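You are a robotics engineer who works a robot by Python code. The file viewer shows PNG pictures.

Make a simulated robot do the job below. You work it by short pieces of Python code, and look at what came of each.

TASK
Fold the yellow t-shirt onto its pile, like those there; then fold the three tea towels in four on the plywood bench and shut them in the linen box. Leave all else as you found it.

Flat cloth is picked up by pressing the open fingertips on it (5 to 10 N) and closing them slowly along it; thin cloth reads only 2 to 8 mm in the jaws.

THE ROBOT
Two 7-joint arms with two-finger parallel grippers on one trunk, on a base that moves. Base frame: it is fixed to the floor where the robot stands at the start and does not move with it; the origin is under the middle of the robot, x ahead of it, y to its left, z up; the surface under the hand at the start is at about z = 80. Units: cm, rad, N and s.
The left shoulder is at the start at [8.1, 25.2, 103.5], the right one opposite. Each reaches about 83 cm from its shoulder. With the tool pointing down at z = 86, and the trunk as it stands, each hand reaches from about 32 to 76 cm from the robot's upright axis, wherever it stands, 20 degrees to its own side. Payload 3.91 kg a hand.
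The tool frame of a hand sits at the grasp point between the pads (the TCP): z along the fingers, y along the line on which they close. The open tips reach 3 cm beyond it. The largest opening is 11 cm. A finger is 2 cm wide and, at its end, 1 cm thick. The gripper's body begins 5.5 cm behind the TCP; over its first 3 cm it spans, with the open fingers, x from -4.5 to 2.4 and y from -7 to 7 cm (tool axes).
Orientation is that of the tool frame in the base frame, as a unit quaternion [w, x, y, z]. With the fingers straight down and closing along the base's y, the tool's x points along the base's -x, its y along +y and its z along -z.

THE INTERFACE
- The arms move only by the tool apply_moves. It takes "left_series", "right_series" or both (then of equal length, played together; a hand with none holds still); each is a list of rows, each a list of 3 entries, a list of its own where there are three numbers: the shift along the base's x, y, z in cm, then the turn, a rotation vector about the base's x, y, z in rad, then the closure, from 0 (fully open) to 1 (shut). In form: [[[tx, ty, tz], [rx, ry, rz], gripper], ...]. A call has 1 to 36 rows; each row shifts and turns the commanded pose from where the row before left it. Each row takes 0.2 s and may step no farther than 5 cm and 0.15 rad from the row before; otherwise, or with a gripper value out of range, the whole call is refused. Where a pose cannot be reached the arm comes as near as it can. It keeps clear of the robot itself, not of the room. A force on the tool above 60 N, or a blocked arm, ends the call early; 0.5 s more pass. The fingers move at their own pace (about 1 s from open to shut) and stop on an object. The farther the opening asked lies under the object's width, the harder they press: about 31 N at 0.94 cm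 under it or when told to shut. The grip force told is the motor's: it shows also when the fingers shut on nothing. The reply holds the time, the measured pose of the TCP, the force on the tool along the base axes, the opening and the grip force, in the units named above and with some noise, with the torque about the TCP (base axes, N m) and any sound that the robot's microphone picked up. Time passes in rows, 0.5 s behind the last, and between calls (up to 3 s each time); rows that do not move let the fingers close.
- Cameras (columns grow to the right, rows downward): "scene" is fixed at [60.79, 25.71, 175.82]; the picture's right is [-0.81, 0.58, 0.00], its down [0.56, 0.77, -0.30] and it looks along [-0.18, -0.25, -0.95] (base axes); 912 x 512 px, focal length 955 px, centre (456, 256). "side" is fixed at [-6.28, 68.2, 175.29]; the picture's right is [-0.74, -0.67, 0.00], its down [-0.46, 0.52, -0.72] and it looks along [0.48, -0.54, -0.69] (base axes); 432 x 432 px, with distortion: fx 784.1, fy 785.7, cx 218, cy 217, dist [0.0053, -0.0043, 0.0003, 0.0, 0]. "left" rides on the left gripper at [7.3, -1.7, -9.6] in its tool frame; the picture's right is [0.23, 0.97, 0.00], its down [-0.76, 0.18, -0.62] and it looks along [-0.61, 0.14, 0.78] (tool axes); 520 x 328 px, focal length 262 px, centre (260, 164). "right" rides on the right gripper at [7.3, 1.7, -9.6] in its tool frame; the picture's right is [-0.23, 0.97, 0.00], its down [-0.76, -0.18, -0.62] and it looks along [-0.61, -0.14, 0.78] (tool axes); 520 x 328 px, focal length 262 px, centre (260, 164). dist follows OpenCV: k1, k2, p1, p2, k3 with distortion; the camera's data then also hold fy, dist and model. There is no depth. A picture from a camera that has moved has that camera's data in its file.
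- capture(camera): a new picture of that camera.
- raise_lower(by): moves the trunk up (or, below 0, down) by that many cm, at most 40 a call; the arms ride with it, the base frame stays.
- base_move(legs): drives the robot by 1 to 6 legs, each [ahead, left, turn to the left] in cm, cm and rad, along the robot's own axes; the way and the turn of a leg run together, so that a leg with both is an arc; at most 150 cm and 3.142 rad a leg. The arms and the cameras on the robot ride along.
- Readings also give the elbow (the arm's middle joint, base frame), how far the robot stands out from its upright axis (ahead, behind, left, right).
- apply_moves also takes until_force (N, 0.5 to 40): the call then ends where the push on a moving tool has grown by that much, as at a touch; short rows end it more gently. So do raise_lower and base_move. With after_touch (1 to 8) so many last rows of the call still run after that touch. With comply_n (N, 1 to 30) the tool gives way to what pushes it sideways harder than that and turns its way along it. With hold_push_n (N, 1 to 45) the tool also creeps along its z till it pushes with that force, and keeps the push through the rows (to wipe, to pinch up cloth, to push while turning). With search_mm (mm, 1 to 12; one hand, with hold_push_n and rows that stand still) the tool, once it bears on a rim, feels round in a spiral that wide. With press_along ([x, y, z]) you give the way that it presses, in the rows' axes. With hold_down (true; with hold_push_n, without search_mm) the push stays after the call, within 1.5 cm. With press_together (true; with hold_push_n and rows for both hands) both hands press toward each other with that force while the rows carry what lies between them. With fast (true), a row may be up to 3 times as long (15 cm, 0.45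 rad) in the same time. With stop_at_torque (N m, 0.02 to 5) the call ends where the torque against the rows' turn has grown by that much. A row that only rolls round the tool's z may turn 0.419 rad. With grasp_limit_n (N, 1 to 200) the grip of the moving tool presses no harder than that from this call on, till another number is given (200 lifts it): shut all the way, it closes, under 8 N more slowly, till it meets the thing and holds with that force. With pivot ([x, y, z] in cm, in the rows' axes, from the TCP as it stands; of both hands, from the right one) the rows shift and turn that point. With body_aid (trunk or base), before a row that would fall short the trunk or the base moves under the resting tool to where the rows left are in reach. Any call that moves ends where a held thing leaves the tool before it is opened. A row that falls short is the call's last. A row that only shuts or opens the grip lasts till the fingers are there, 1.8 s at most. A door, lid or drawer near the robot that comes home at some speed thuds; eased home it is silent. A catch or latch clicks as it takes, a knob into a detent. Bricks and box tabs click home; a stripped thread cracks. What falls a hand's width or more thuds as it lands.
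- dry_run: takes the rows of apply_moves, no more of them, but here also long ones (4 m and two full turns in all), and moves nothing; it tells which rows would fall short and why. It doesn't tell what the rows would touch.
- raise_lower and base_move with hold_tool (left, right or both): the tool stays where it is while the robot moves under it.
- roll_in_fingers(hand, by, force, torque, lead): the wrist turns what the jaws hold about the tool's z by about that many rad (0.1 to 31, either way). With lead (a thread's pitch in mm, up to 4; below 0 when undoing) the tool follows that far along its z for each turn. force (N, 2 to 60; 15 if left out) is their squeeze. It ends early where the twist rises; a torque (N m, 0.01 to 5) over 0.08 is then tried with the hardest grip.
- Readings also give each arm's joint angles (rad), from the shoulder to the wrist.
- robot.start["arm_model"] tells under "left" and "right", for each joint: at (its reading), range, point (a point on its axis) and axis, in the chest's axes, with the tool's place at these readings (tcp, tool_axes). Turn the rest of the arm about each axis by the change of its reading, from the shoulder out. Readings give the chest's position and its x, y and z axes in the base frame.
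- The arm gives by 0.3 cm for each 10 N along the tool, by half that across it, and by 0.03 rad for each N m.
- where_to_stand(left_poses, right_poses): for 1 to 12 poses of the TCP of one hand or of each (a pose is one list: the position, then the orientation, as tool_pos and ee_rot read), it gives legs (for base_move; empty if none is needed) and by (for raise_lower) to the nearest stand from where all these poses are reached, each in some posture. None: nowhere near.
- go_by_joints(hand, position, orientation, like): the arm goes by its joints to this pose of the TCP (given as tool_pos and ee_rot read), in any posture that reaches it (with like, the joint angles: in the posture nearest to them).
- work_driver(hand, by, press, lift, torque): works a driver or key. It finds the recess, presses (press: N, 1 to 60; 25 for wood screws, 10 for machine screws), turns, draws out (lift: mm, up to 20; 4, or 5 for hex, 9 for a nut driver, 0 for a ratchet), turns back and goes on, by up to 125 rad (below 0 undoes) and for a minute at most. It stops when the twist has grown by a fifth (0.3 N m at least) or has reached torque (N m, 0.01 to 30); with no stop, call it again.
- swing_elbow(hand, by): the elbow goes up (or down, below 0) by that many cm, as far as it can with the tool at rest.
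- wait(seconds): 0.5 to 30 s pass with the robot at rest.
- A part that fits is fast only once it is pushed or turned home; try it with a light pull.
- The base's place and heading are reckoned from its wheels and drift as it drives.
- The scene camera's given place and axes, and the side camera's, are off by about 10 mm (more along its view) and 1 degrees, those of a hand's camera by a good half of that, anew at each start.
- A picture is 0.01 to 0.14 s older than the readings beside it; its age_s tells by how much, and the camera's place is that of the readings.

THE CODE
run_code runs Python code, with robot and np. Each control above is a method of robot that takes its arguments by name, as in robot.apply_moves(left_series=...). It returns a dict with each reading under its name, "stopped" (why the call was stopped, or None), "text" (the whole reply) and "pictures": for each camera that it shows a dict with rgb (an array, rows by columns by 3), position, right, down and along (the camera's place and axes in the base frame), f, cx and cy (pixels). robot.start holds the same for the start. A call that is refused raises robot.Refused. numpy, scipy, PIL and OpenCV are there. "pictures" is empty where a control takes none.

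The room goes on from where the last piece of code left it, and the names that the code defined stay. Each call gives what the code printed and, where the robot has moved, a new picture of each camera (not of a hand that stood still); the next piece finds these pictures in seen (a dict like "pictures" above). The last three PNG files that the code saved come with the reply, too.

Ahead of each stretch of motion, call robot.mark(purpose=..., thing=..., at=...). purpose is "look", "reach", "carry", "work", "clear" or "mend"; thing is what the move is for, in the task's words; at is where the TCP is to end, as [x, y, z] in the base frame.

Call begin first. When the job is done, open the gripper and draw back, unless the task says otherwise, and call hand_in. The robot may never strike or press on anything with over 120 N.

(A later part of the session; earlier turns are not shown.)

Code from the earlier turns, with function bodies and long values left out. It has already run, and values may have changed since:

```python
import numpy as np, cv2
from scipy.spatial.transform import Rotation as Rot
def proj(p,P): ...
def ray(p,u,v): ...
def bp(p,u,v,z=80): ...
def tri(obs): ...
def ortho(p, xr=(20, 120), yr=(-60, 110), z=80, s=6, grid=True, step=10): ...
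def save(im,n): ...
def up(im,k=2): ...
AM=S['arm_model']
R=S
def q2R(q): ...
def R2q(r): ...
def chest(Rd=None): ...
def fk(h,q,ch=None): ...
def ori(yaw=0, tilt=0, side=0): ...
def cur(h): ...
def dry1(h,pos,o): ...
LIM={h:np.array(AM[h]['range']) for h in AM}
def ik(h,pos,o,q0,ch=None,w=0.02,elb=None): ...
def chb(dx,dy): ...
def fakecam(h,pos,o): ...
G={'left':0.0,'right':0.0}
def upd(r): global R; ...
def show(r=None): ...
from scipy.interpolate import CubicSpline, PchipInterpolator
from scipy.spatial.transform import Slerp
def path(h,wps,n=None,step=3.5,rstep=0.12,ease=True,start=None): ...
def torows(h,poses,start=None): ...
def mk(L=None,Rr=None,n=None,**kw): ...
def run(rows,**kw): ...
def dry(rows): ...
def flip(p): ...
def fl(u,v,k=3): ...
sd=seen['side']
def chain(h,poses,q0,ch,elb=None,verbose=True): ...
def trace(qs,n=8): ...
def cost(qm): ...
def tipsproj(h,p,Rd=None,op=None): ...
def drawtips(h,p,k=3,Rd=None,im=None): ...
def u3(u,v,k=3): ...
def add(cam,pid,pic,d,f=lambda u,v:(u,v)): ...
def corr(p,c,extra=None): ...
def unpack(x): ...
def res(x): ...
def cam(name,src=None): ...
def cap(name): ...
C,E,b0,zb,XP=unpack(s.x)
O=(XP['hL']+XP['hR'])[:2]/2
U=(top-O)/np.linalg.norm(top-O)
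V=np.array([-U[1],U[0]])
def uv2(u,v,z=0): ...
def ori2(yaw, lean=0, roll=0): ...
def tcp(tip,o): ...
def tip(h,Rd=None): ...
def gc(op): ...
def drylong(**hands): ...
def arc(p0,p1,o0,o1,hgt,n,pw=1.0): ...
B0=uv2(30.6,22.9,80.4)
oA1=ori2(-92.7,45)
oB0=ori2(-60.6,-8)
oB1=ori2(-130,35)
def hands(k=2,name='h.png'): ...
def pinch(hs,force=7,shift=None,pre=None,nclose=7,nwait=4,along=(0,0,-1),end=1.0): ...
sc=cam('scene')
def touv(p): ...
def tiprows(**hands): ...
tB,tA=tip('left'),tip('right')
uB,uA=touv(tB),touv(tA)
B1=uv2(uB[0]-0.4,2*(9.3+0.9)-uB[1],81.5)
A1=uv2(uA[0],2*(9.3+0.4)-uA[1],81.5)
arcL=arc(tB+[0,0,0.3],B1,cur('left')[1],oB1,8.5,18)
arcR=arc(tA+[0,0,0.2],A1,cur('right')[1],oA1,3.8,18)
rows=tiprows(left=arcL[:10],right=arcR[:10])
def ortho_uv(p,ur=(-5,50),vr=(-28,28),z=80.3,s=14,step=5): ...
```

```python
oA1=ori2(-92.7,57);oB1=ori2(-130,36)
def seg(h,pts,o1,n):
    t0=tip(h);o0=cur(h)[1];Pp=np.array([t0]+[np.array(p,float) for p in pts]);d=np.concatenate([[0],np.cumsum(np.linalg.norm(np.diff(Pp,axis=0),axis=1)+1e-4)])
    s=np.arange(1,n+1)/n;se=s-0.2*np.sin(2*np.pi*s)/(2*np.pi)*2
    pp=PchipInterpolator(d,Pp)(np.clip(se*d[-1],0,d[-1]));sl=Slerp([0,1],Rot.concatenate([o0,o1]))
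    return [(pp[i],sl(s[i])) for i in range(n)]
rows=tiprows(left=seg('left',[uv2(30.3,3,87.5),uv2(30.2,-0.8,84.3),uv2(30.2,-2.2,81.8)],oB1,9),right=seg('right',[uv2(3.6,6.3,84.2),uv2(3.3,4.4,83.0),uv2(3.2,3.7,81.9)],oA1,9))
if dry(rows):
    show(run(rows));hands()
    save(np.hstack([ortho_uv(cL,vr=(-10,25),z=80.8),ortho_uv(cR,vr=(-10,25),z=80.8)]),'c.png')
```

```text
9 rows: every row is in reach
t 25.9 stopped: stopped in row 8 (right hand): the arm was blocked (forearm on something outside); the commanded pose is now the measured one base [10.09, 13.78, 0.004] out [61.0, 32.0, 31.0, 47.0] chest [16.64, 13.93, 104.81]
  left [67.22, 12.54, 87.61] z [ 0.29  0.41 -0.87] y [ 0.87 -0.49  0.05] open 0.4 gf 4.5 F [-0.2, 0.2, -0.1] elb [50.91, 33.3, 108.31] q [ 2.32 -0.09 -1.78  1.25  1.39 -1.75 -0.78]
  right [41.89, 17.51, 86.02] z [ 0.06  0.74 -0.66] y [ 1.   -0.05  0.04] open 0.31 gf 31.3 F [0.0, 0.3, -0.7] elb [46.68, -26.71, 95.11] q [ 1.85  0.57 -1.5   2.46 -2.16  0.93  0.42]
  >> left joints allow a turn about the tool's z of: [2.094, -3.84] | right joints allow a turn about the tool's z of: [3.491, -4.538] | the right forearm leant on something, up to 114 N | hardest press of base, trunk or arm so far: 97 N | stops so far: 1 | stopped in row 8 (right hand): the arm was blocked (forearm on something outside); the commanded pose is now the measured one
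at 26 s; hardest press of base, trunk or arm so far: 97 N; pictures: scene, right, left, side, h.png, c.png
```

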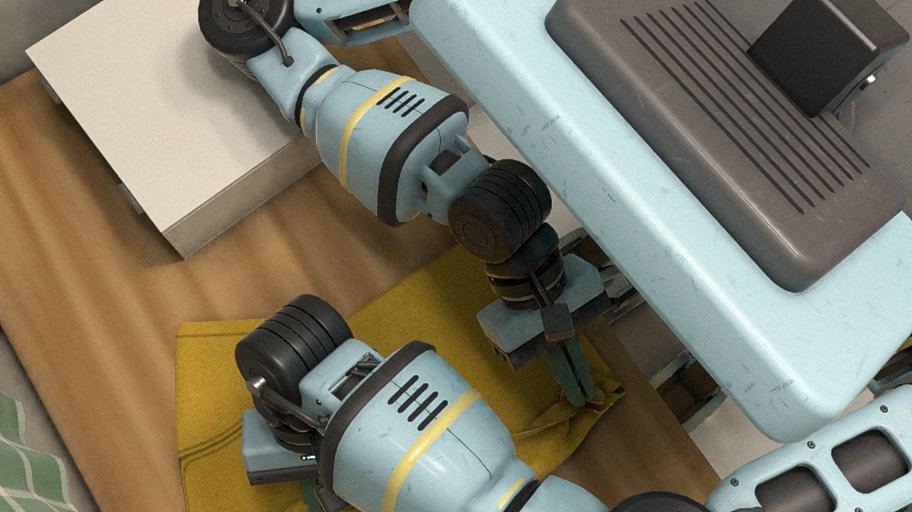

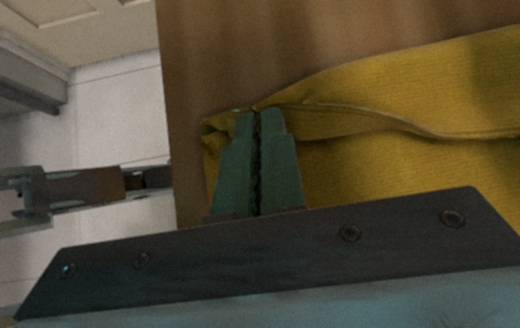

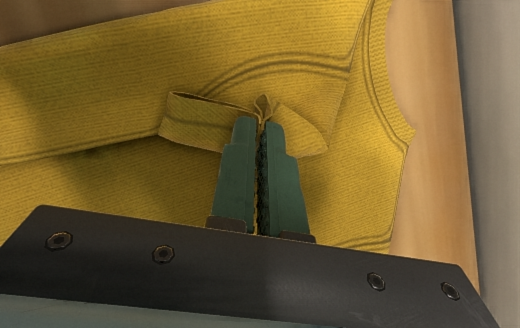

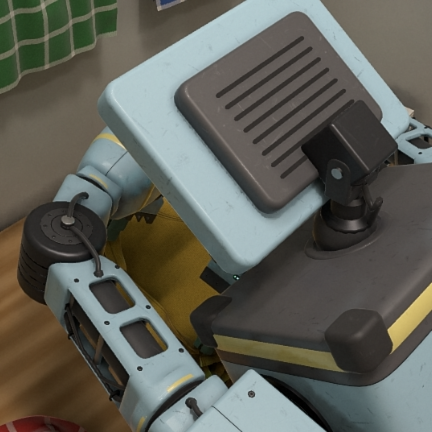

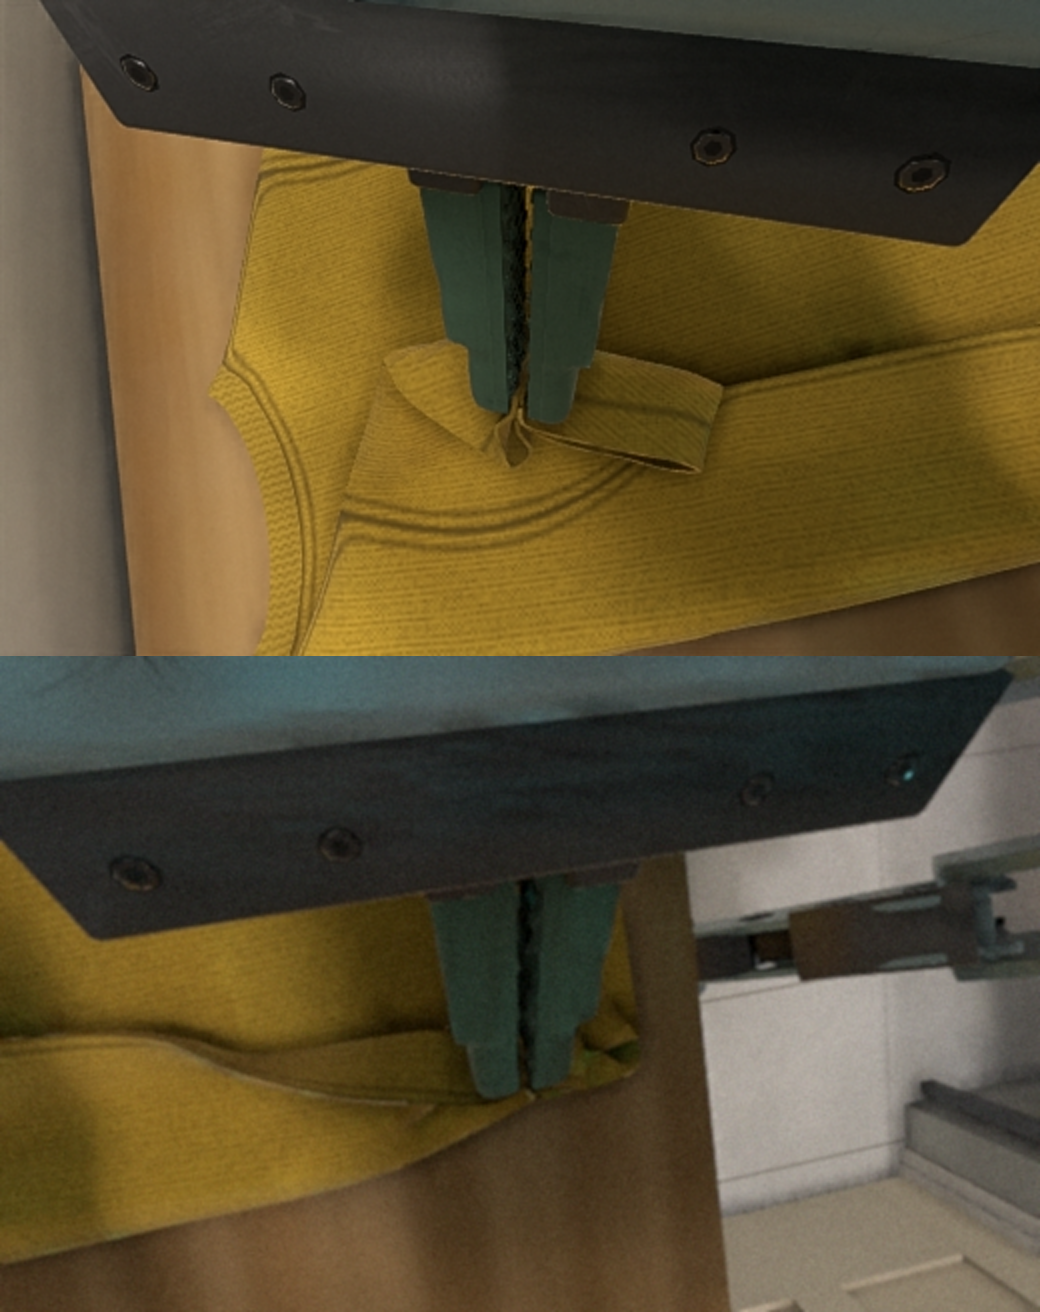

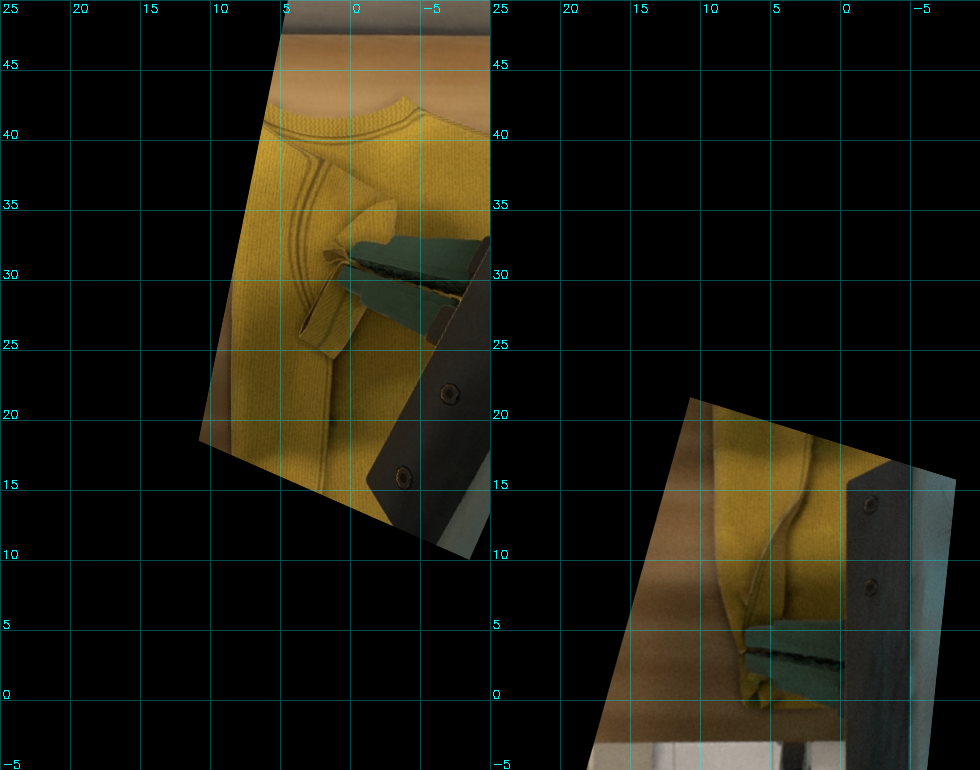

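```python
def jac(h,q,ch):
    m=AM[h]; cp,cR=ch;Rm=np.eye(3);t=np.zeros(3);pts=[];ax=[]
    for i in range(7):
        a=np.array(m['axis'][i]);a/=np.linalg.norm(a);p=np.array(m['point'][i])
        pts.append(cp+cR@(Rm@p+t));ax.append(cR@Rm@a)
        r=Rot.from_rotvec(a*(q[i]-m['at'][i])).as_matrix();t=Rm@(p-r@p)+t;Rm=Rm@r
    P=cp+cR@(Rm@np.array(m['tcp'])+t);T=cR@Rm@np.array(m['tool_axes']).T
    J=np.array([np.concatenate([np.cross(a,P-p)/100,a]) for a,p in zip(ax,pts)]).T
    return P,T,J,pts
def sim(h,q,poses,ch=None,sub=4):
    ch=ch or chest();q=np.array(q,float);out=[];lo,hi=LIM[h].T
    p0,T0,_,_=jac(h,q,ch);r0=Rot.from_matrix(T0)
    for pos,o in poses:
        k=max(1,int(max(np.linalg.norm(pos-p0)/1.5,(o*r0.inv()).magnitude()/0.06)))
        sl=Slerp([0,1],Rot.concatenate([r0,o]))
        for s in np.arange(1,k+1)/k:
            pt=p0+(pos-p0)*s;Rt=sl(s).as_matrix()
            for it in range(3):
                P,T,J,pts=jac(h,q,ch);e=np.concatenate([(pt-P)/100,Rot.from_matrix(Rt@T.T).as_rotvec()])
                w=np.ones(7)
                for _ in range(2):
                    Jw=J*w;dq=w*(Jw.T@np.linalg.solve(Jw@Jw.T+1e-5*np.eye(6),e));bad=((q+dq<lo+0.02)&(dq<0))|((q+dq>hi-0.02)&(dq>0))
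                    if not bad.any(): break
                    w[bad]=0
                q=np.clip(q+np.clip(dq,-.2,.2),lo+0.02,hi-0.02)
        P,T,J,pts=jac(h,q,ch);out.append((q.copy(),pts[3],pts[5],np.linalg.norm(P-pos)));p0,r0=pos,o
    return out
H={'right':[[2.62,0.34,-1.5,1.76,-1.1,1.69,-1.68],[2.14,-0.25,-1.55,1.69,-1.61,1.55,0.42],[2.12,-0.24,-1.57,1.68,-1.63,1.53,0.4],[2.04,0.2,-1.45,2.2,-1.82,1.31,0.48],[1.85,0.57,-1.5,2.46,-2.16,0.93,0.42]],
'left':[[2.43,0.66,-1.58,1.47,1.76,-1.74,-0.26],[2.19,0.75,-1.61,1.57,1.62,-1.41,-0.25],[2.15,0.74,-1.61,1.55,1.6,-1.39,-0.25],[2.38,0.23,-1.68,1.42,1.54,-1.72,-0.55],[2.32,-0.09,-1.78,1.25,1.39,-1.75,-0.78]]}
for h in H:
    for a,b in zip(H[h][:-1],H[h][1:]):
        p,T,pts=fk(h,b);o=sim(h,a,[(p,Rot.from_matrix(T))])[-1];print(h,'pred',o[1],'true',pts[3])
sc=cam('scene')
print('box',bp(sc,186,259,80),bp(sc,162,233,88.9),bp(sc,25,50,88.9),'was',bp(sc,188,276,80),bp(sc,163,251,88.9),bp(sc,23,69,88.9))
print(touv(tip('left')),tip('left')[2],touv(tip('right')),tip('right')[2],touv(bp(sc,180,323,80.3))-touv(XP['sRup']))
```

```text
right pred [ 46.5    1.71 116.16] true [ 49.83  -0.09 103.18]
right pred [ 49.92  -0.4  102.52] true [ 49.92  -0.4  102.49]
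right pred [ 51.39 -14.96 100.47] true [ 51.36 -14.92 100.14]
right pred [ 46.25 -26.56  93.52] true [ 46.66 -26.67  94.91]
left pred [ 44.62  59.66 104.6 ] true [ 44.62  59.66 104.39]
left pred [ 44.84  59.39 103.53] true [ 44.83  59.4  103.33]
left pred [ 50.62  43.87 110.6 ] true [ 50.61  43.87 110.63]
left pred [ 50.73  33.15 108.88] true [ 50.83  33.27 108.36]
box [ 66.05 -16.56  80.  ] [ 66.07 -16.3   88.9 ] [ 67.37 -42.07  88.9 ] was [ 66.85 -14.82  80.  ] [ 66.93 -14.65  88.9 ] [ 68.58 -40.22  88.9 ]
[30.35 -0.2 ] 85.01005240110042 [4.11 4.55] 84.0269170731122 [-0.19  1.21]
at 26 s; hardest press of base, trunk or arm so far: 97 N; pictures: none, as the robot has not moved
```

```python
BOX=dict(lo=np.array([45.3,-44,80]),hi=np.array([67.5,-16.3,89]))
OBST={'box':BOX}
def clear_pts(P,r):
    P=np.asarray(P);d={'Lwall':71.0-0.047*(P[0]-70)-P[1]-r,'Rwall':P[1]+43.5+0.03*(P[0]-20)-r,'back':85.8+0.04*P[1]-P[0]-r}
    d['bench']=(P[2]-80 if P[0]>34 else np.hypot(34-P[0],max(0,P[2]-80)))-r
    for k,b in OBST.items(): d[k]=np.linalg.norm(np.maximum(0,np.maximum(b['lo']-P,P-b['hi'])))-r
    return d
def check(rows,verbose=True,start=None,ch=None):
    worst=99;ends={}
    for k,rr in rows.items():
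        h=k.split('_')[0];p,r=cur(h) if start is None else start[h][:2];poses=[]
        for t,w,g in rr: p=p+np.array(t);r=Rot.from_rotvec(w)*r;poses.append((p,r))
        out=sim(h,R[h+'_joint angles'] if start is None else start[h][2],poses,ch);m={}
        for (q,E_,W_,err),(p,r) in zip(out,poses):
            T=r.as_matrix()
            for nm,P,rad in[('elb',E_,7.5),('fore',0.5*(E_+W_),6),('fore2',0.3*E_+0.7*W_,7.5),('wr',W_,5.5),('cam',p+T@[7.6,1.7*(1 if h=='right' else -1),-10.5],2.3)]+[('body',p+T@[x,y,-5.5],0) for x in(-4.5,2.4) for y in(-7,7)]:
                for o,v in clear_pts(P,rad).items():
                    if v<m.get(o,(99,))[0]: m[o]=(round(float(v),1),nm)
        ends[h]=(p,r,out[-1][0])
        worst=min(worst,min(v[0] for v in m.values()))
        if verbose: print(h,'clear',{o:v for o,v in m.items() if v[0]<6},'elbow end',out[-1][1],'zmin',round(min(o[1][2] for o in out),1),'maxerr',round(max(o[3] for o in out),1),'q',out[-1][0])
    check.ends=ends
    return worst
robot.mark(purpose='mend',thing='right elbow off the linen box',at=R['right_tool_pos'])
show(upd(robot.swing_elbow(hand='right',by=13)))
```

```text
t 27.6 stopped: None base [10.09, 13.78, 0.004] out [61.0, 32.0, 31.0, 46.0] chest [16.78, 13.89, 104.26]
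  left [67.23, 12.52, 87.62] z [ 0.29  0.41 -0.87] y [ 0.87 -0.49  0.05] open 0.4 gf 4.8 F [-0.2, 0.0, 0.0] elb [51.02, 33.4, 107.99] q [ 2.33 -0.09 -1.77  1.26  1.4  -1.76 -0.78]
  right [41.85, 17.5, 86.04] z [ 0.06  0.74 -0.66] y [ 1.   -0.05  0.04] open 0.31 gf 30.8 F [0.1, 0.1, -0.5] elb [48.59, -24.9, 108.21] q [ 2.37  0.51 -1.94  2.47 -2.32  0.57  0.84]
  >> hardest press of base, trunk or arm so far: 97 N | stops so far: 1
at 28 s; hardest press of base, trunk or arm so far: 97 N; pictures: scene, side
```

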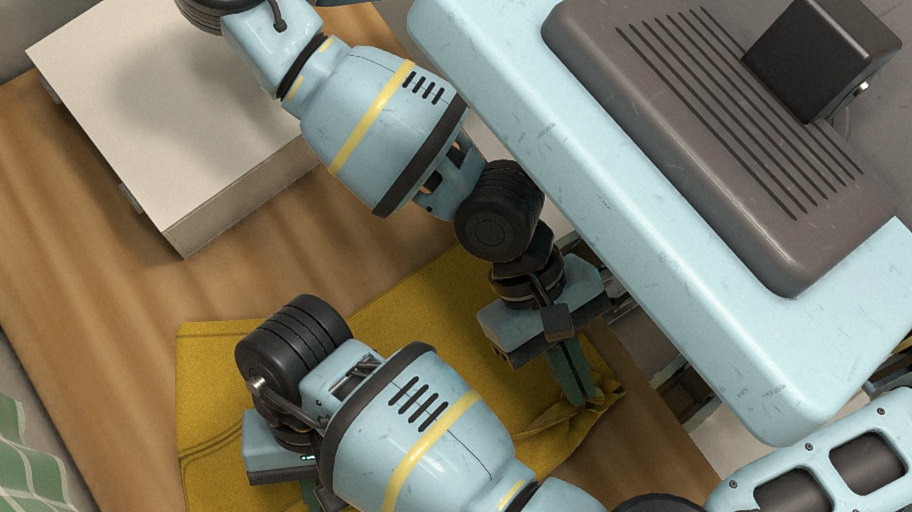

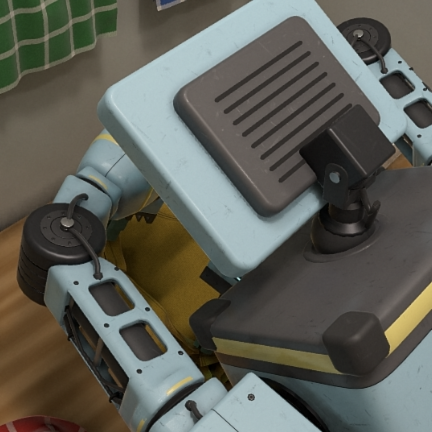

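```python
oBm=ori2(-112,30);oAm=ori2(-92.7,45)
rows=tiprows(left=seg('left',[uv2(30.4,5,88.2),uv2(30.5,11.3,89.3)],oBm,7),right=seg('right',[uv2(3.9,8,84.8),uv2(3.8,11.3,84.6)],oAm,7))
check(rows)
if dry(rows):
    robot.mark(purpose='mend',thing='fold line of the yellow t-shirt',at=[float(v) for v in tcp(uv2(30.5,11.3,89.3),oBm)])
    show(run(rows));hands()
    save(np.hstack([ortho_uv(cL,vr=(-10,25),z=80.6),ortho_uv(cR,vr=(-10,25),z=80.6),ortho_uv(cam('scene'),vr=(-28,20),z=80.5)]),'c.png')
```

```text
left clear {} elbow end [ 50.77  42.53 110.67] zmin 108.5 maxerr 0.0 q [ 2.41  0.19 -1.76  1.42  1.47 -1.85 -0.79]
right clear {} elbow end [ 50.67 -16.66 110.32] zmin 108.7 maxerr 0.0 q [ 2.41  0.25 -1.88  2.29 -2.16  0.59  0.88]
7 rows: every row is in reach
t 32.6 stopped: None base [10.09, 13.79, 0.004] out [63.0, 32.0, 35.0, 38.0] chest [16.79, 13.89, 104.16]
  left [68.18, 23.87, 91.87] z [ 0.19  0.46 -0.87] y [ 0.93 -0.38  0.  ] open 0.4 gf 5.0 F [0.2, 0.2, -0.2] elb [50.51, 42.29, 111.8] q [ 2.45  0.18 -1.82  1.43  1.51 -1.8  -0.79]
  right [42.01, 24.33, 86.7] z [ 0.04  0.71 -0.7 ] y [ 1.   -0.05  0.  ] open 0.31 gf 30.8 F [0.1, 0.2, -0.9] elb [50.71, -16.71, 110.3] q [ 2.41  0.25 -1.88  2.29 -2.17  0.59  0.89]
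  >> left joints allow a turn about the tool's z of: [2.094, -3.84] | right joints allow a turn about the tool's z of: [3.142, -4.712] | hardest press of base, trunk or arm so far: 97 N | stops so far: 1
at 33 s; hardest press of base, trunk or arm so far: 97 N; pictures: scene, right, left, side, h.png, c.png
```

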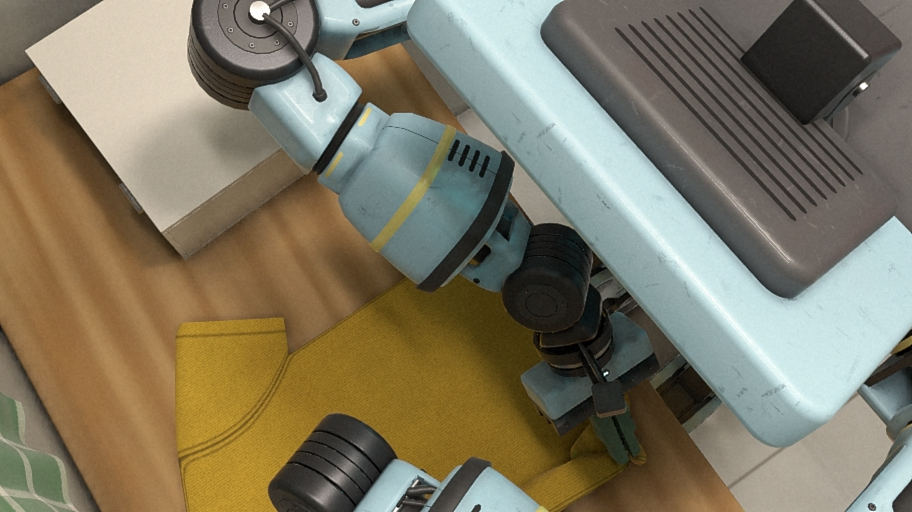

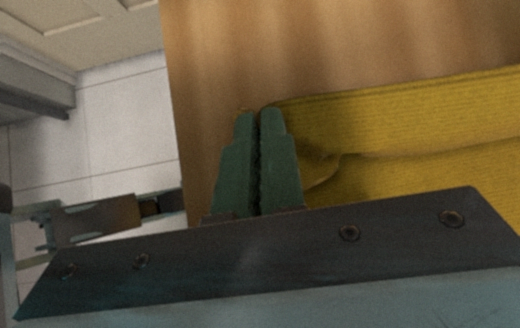

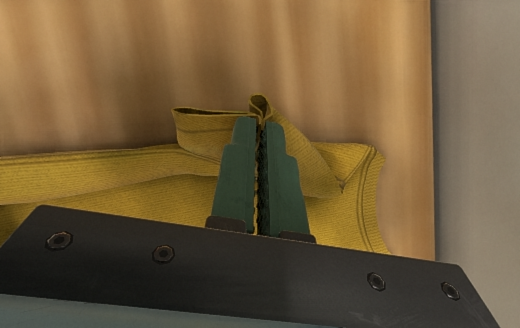

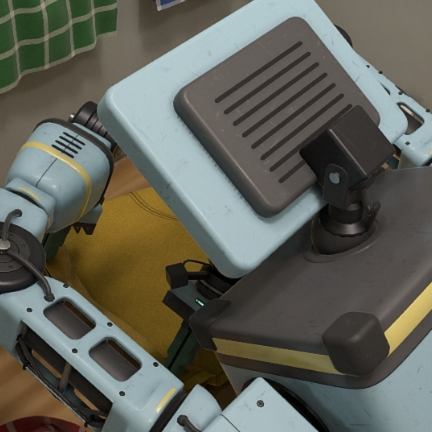

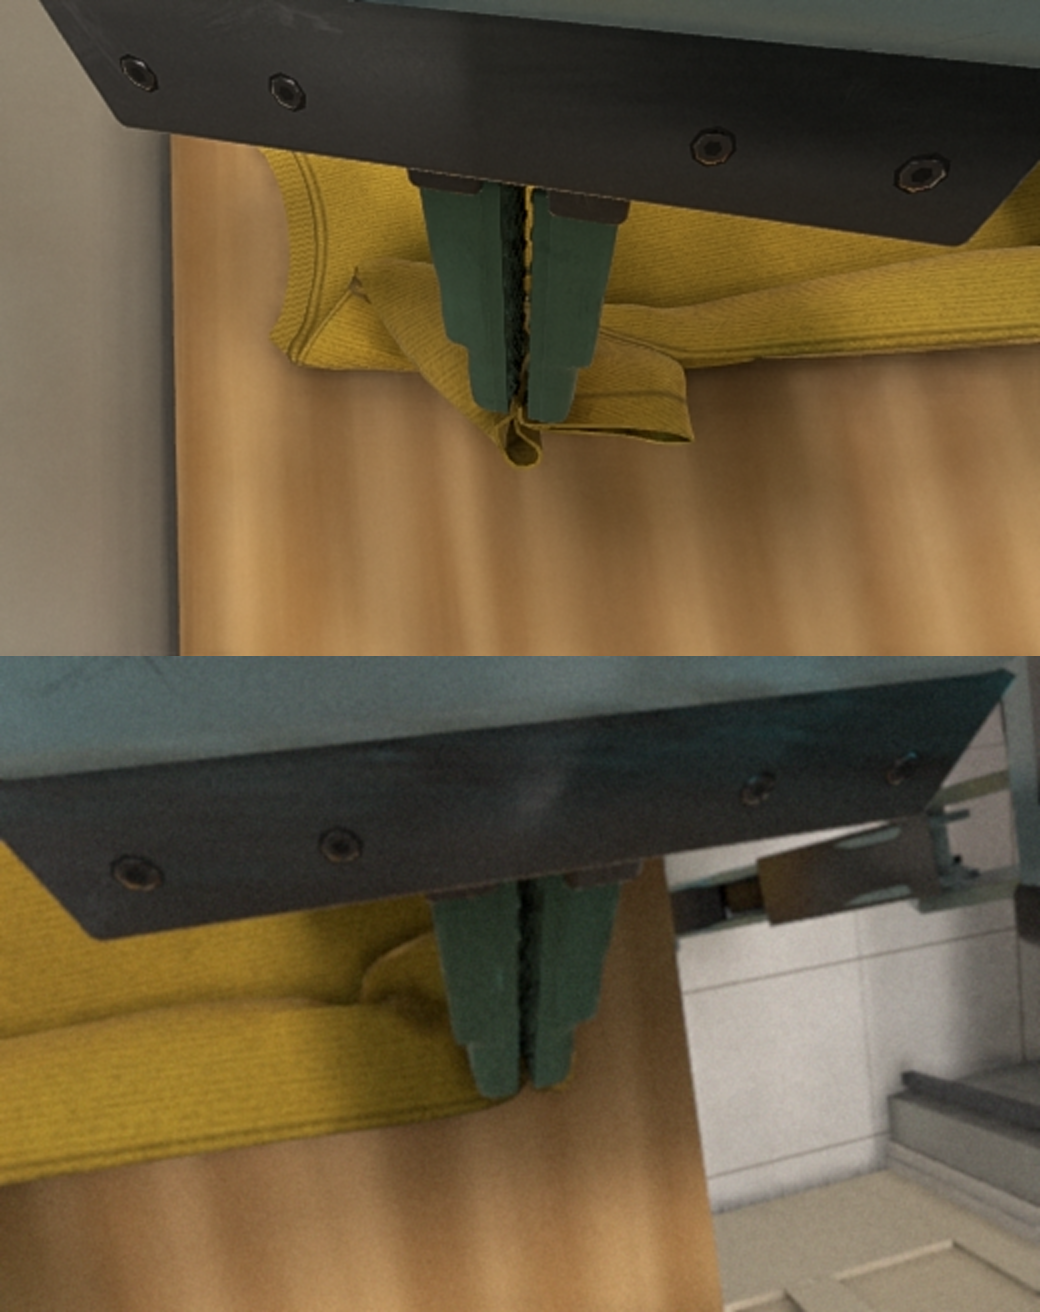

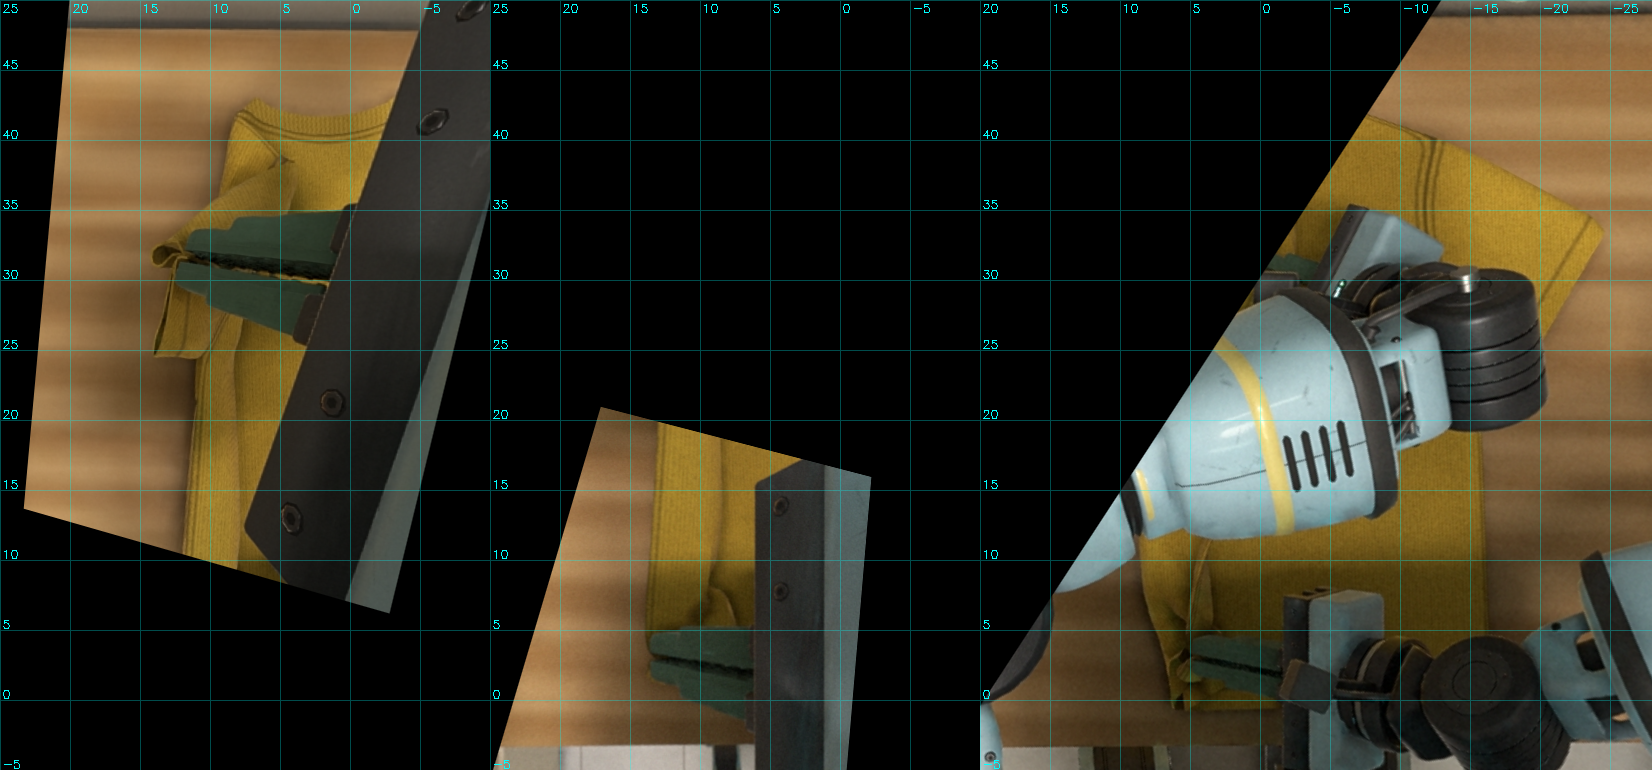

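```python
def views(ur=(-5,50),vr=(-14,22),z=80.6,name='c.png',s=14):
    global sc,sd
    sc=cap('scene');sd=cap('side')
    save(np.hstack([ortho_uv(cL,ur,vr,z,s),ortho_uv(cR,ur,vr,z,s),ortho_uv(sc,ur,(-28,20),z,s)]),name)
rows=tiprows(left=seg('left',[uv2(30.5,13.0,92.4)],oBm,4),right=seg('right',[uv2(3.8,12.2,86.7)],oAm,4))
if check(rows)>1:
    show(run(rows));hands();views()
```

```text
left clear {} elbow end [ 49.84  43.72 113.41] zmin 112.1 maxerr 0.0 q [ 2.5   0.22 -1.8   1.44  1.54 -1.84 -0.83]
right clear {} elbow end [ 50.19 -15.89 112.56] zmin 110.7 maxerr 0.0 q [ 2.48  0.23 -1.85  2.27 -2.07  0.57  0.87]
t 36.9 stopped: None base [10.09, 13.79, 0.004] out [63.0, 32.0, 37.0, 37.0] chest [16.79, 13.9, 104.21]
  left [68.25, 25.58, 94.98] z [ 0.19  0.46 -0.87] y [ 0.93 -0.38  0.  ] open 0.4 gf 4.7 F [-0.2, 0.0, -0.5] elb [49.51, 43.51, 114.6] q [ 2.54  0.21 -1.86  1.44  1.59 -1.79 -0.83]
  right [42.06, 25.32, 88.89] z [ 0.03  0.7  -0.71] y [ 1.   -0.05 -0.  ] open 0.31 gf 30.5 F [0.4, 0.2, -0.7] elb [50.18, -15.89, 112.5] q [ 2.48  0.23 -1.85  2.27 -2.06  0.58  0.86]
  >> left joints allow a turn about the tool's z of: [2.094, -3.84] | right joints allow a turn about the tool's z of: [3.142, -4.887] | hardest press of base, trunk or arm so far: 97 N | stops so far: 1
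at 37 s; hardest press of base, trunk or arm so far: 97 N; pictures: scene, right, left, side, h.png, c.png
```

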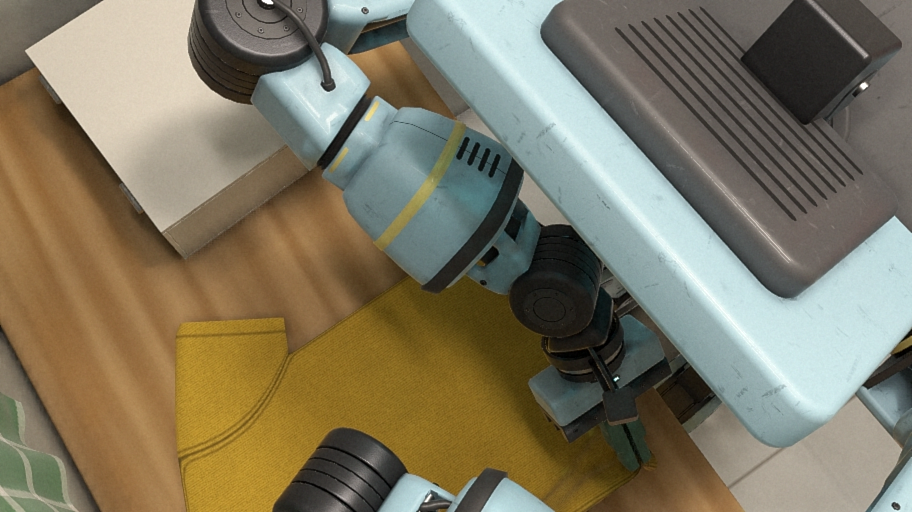

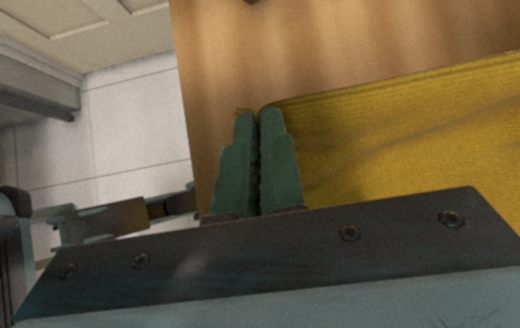

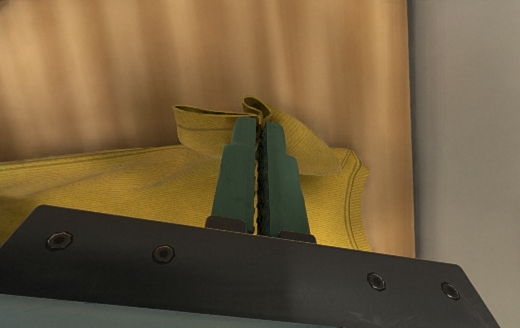

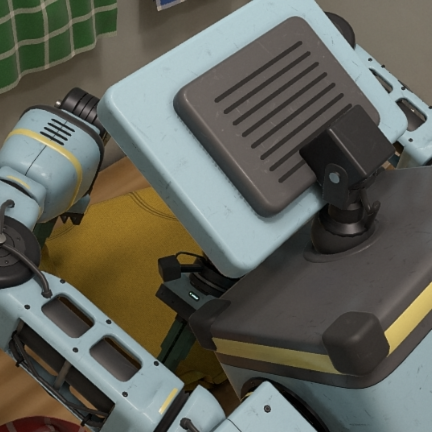

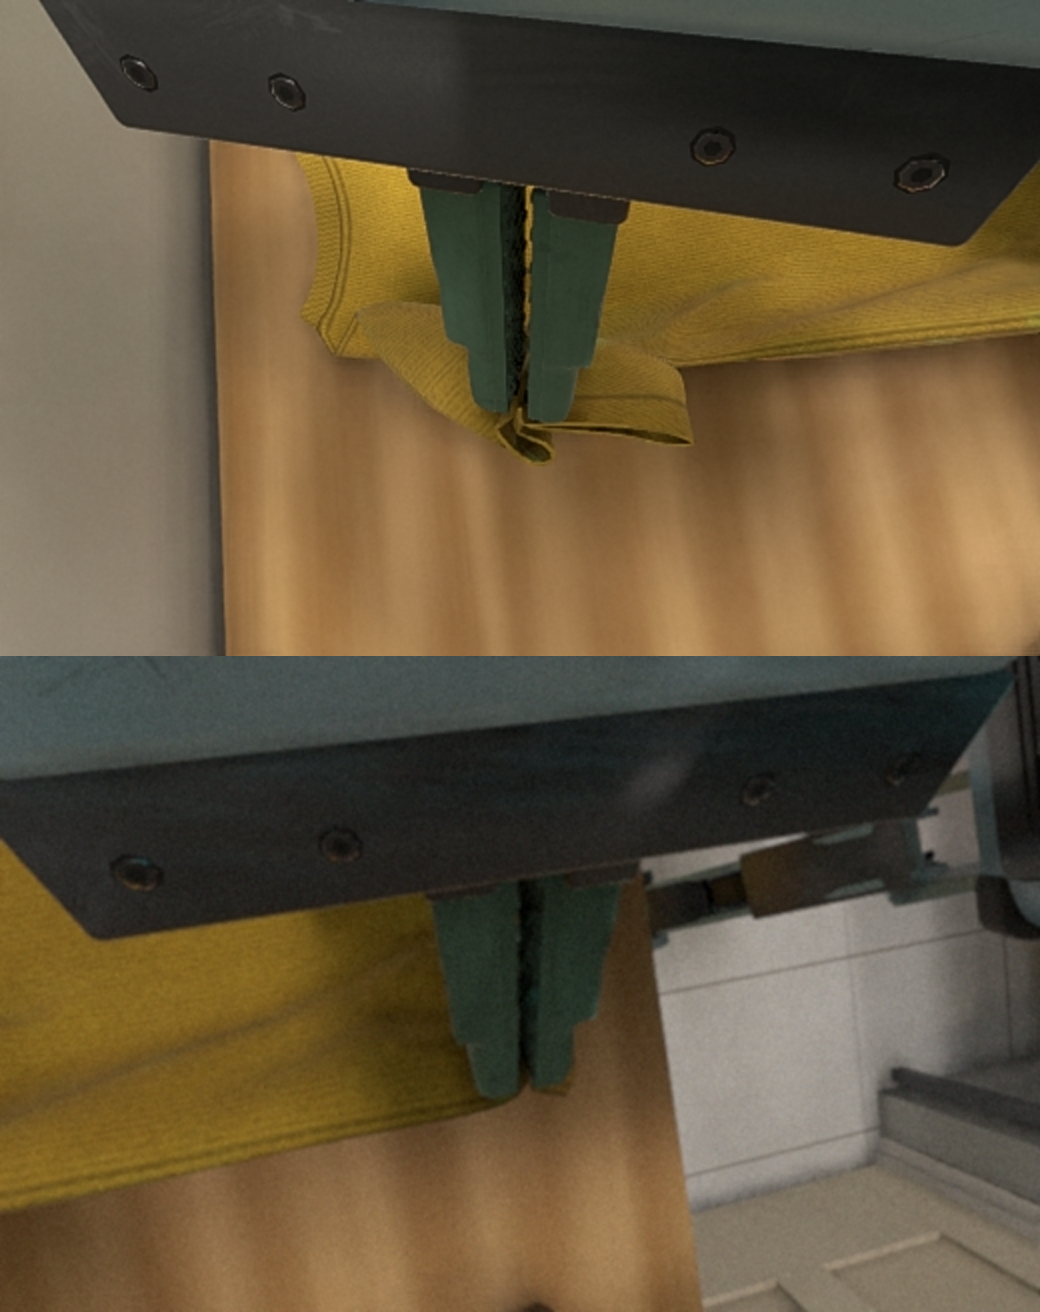

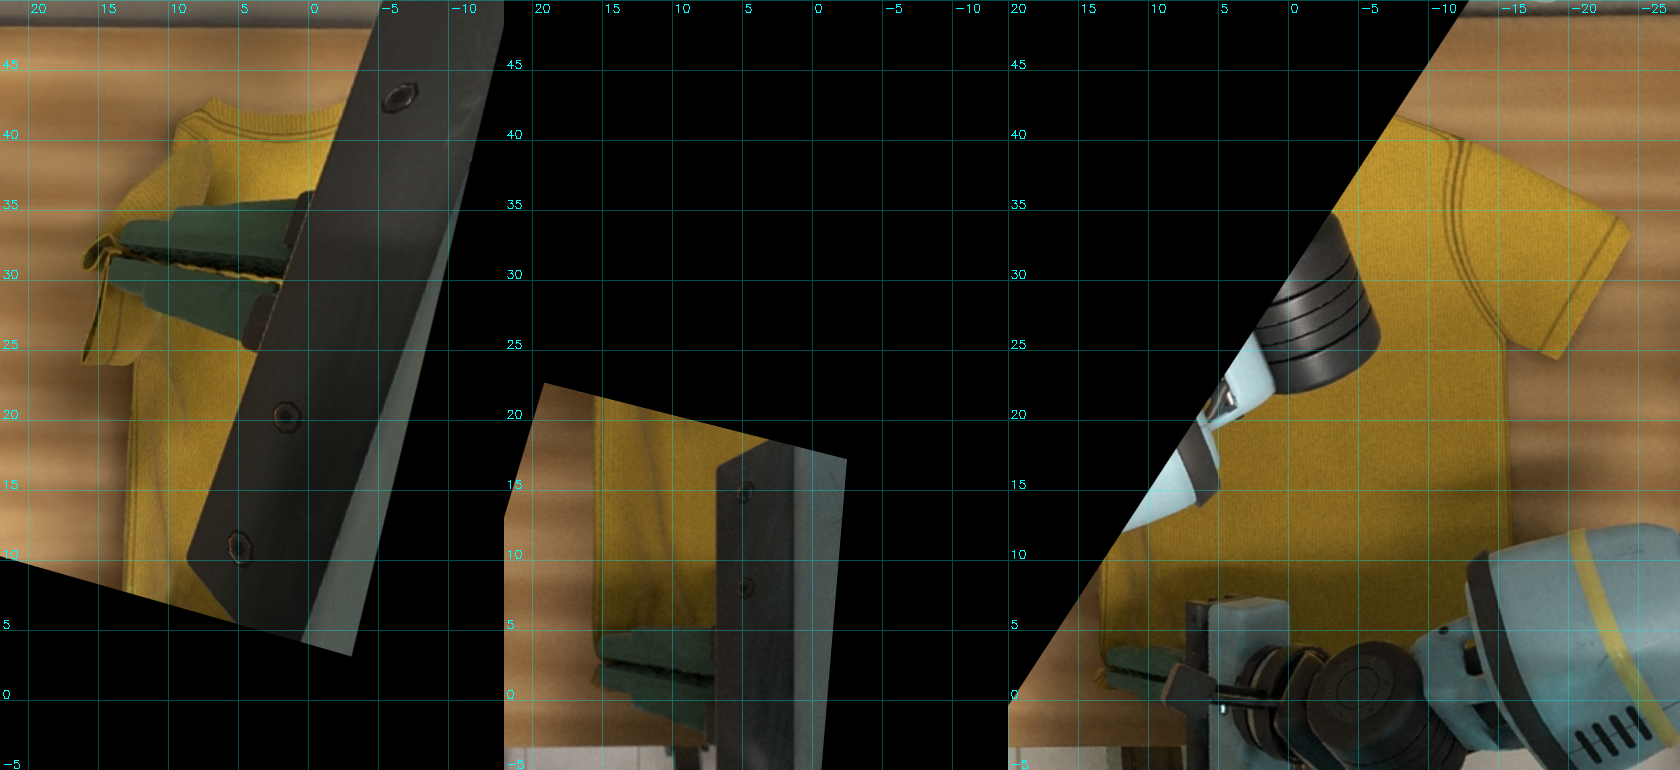

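```python
for lB,lA in[(50,75),(46,72),(42,68)]:
    oB1=ori2(-132,lB);oA1=ori2(-92.7,lA)
    rows=tiprows(left=seg('left',[uv2(30.4,8,90.3),uv2(30.3,4.2,87),uv2(30.2,2.3,83.8)],oB1,10),right=seg('right',[uv2(3.6,9.6,85.9),uv2(3.3,7.5,84.2)],oA1,10))
    if check(rows)>1.2 and dry(rows):
        robot.mark(purpose='work',thing='fold the left side of the yellow t-shirt in',at=[float(v) for v in tcp(uv2(30.2,2.3,83.8),oB1)])
        show(run(rows));hands();views();break
```

```text
left clear {'bench': (5.8, 'body')} elbow end [ 50.04  31.19 110.37] zmin 110.4 maxerr 0.0 q [ 2.43 -0.16 -2.05  1.42  1.31 -1.73 -0.77]
right clear {'bench': (2.1, 'body'), 'box': (-4.9, 'elb')} elbow end [ 44.22 -29.1   91.36] zmin 91.4 maxerr 0.0 q [ 1.75  0.65 -1.7   2.41 -2.83  0.36  0.79]
left clear {} elbow end [ 50.27  32.27 110.5 ] zmin 110.5 maxerr 0.0 q [ 2.43 -0.13 -2.02  1.43  1.33 -1.71 -0.8 ]
right clear {'bench': (2.5, 'body'), 'box': (-3.5, 'elb')} elbow end [ 45.24 -28.6   93.01] zmin 93.0 maxerr 0.0 q [ 1.82  0.63 -1.73  2.42 -2.78  0.41  0.81]
left clear {} elbow end [ 50.47  33.35 110.55] zmin 110.5 maxerr 0.0 q [ 2.43 -0.09 -1.98  1.43  1.36 -1.68 -0.83]
right clear {'bench': (3.2, 'body'), 'box': (-0.3, 'elb')} elbow end [ 46.81 -27.63  96.17] zmin 96.2 maxerr 0.0 q [ 1.95  0.6  -1.8   2.43 -2.77  0.45  0.89]
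at 37 s; hardest press of base, trunk or arm so far: 97 N; pictures: none, as the robot has not moved
```

```python
for lB,lA in[(50,60),(50,56),(46,56),(42,54),(38,52)]:
    oB1=ori2(-132,lB);oA1=ori2(-92.7,lA)
    rows=tiprows(left=seg('left',[uv2(30.4,8,90.3),uv2(30.3,4.2,87),uv2(30.2,2.3,83.8)],oB1,10),right=seg('right',[uv2(3.6,9.8,85.9),uv2(3.3,8.0,84.1)],oA1,10))
    if check(rows)>3.5 and dry(rows):
        robot.mark(purpose='work',thing='fold the left side of the yellow t-shirt in',at=[float(v) for v in tcp(uv2(30.2,2.3,83.8),oB1)])
        show(run(rows));hands();views();break
```

```text
left clear {'bench': (5.8, 'body')} elbow end [ 50.04  31.19 110.37] zmin 110.4 maxerr 0.0 q [ 2.43 -0.16 -2.05  1.42  1.31 -1.73 -0.77]
right clear {'bench': (4.5, 'body'), 'box': (4.2, 'elb')} elbow end [ 48.86 -25.01 100.66] zmin 100.7 maxerr 0.0 q [ 2.11  0.51 -1.84  2.43 -2.59  0.54  0.91]
10 rows: every row is in reach
t 39.7 stopped: None base [10.09, 13.78, 0.004] out [59.0, 32.0, 32.0, 46.0] chest [16.8, 13.9, 104.17]
  left [66.51, 14.58, 85.75] z [ 0.51  0.57 -0.64] y [ 0.74 -0.67  0.  ] open 0.4 gf 4.6 F [0.2, 0.1, 0.1] elb [50.09, 31.32, 110.19] q [ 2.43 -0.16 -2.04  1.42  1.3  -1.74 -0.77]
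  right [41.34, 20.7, 85.55] z [ 0.04  0.87 -0.5 ] y [ 1.   -0.05  0.  ] open 0.31 gf 30.8 F [0.4, 0.4, -0.6] elb [48.8, -25.11, 100.11] q [ 2.09  0.52 -1.83  2.43 -2.58  0.55  0.88]
  >> left joints allow a turn about the tool's z of: [0.349, -3.84] | right joints allow a turn about the tool's z of: [3.491, -4.189] | hardest press of base, trunk or arm so far: 97 N | stops so far: 1
at 40 s; hardest press of base, trunk or arm so far: 97 N; pictures: scene, right, left, side, h.png, c.png
```

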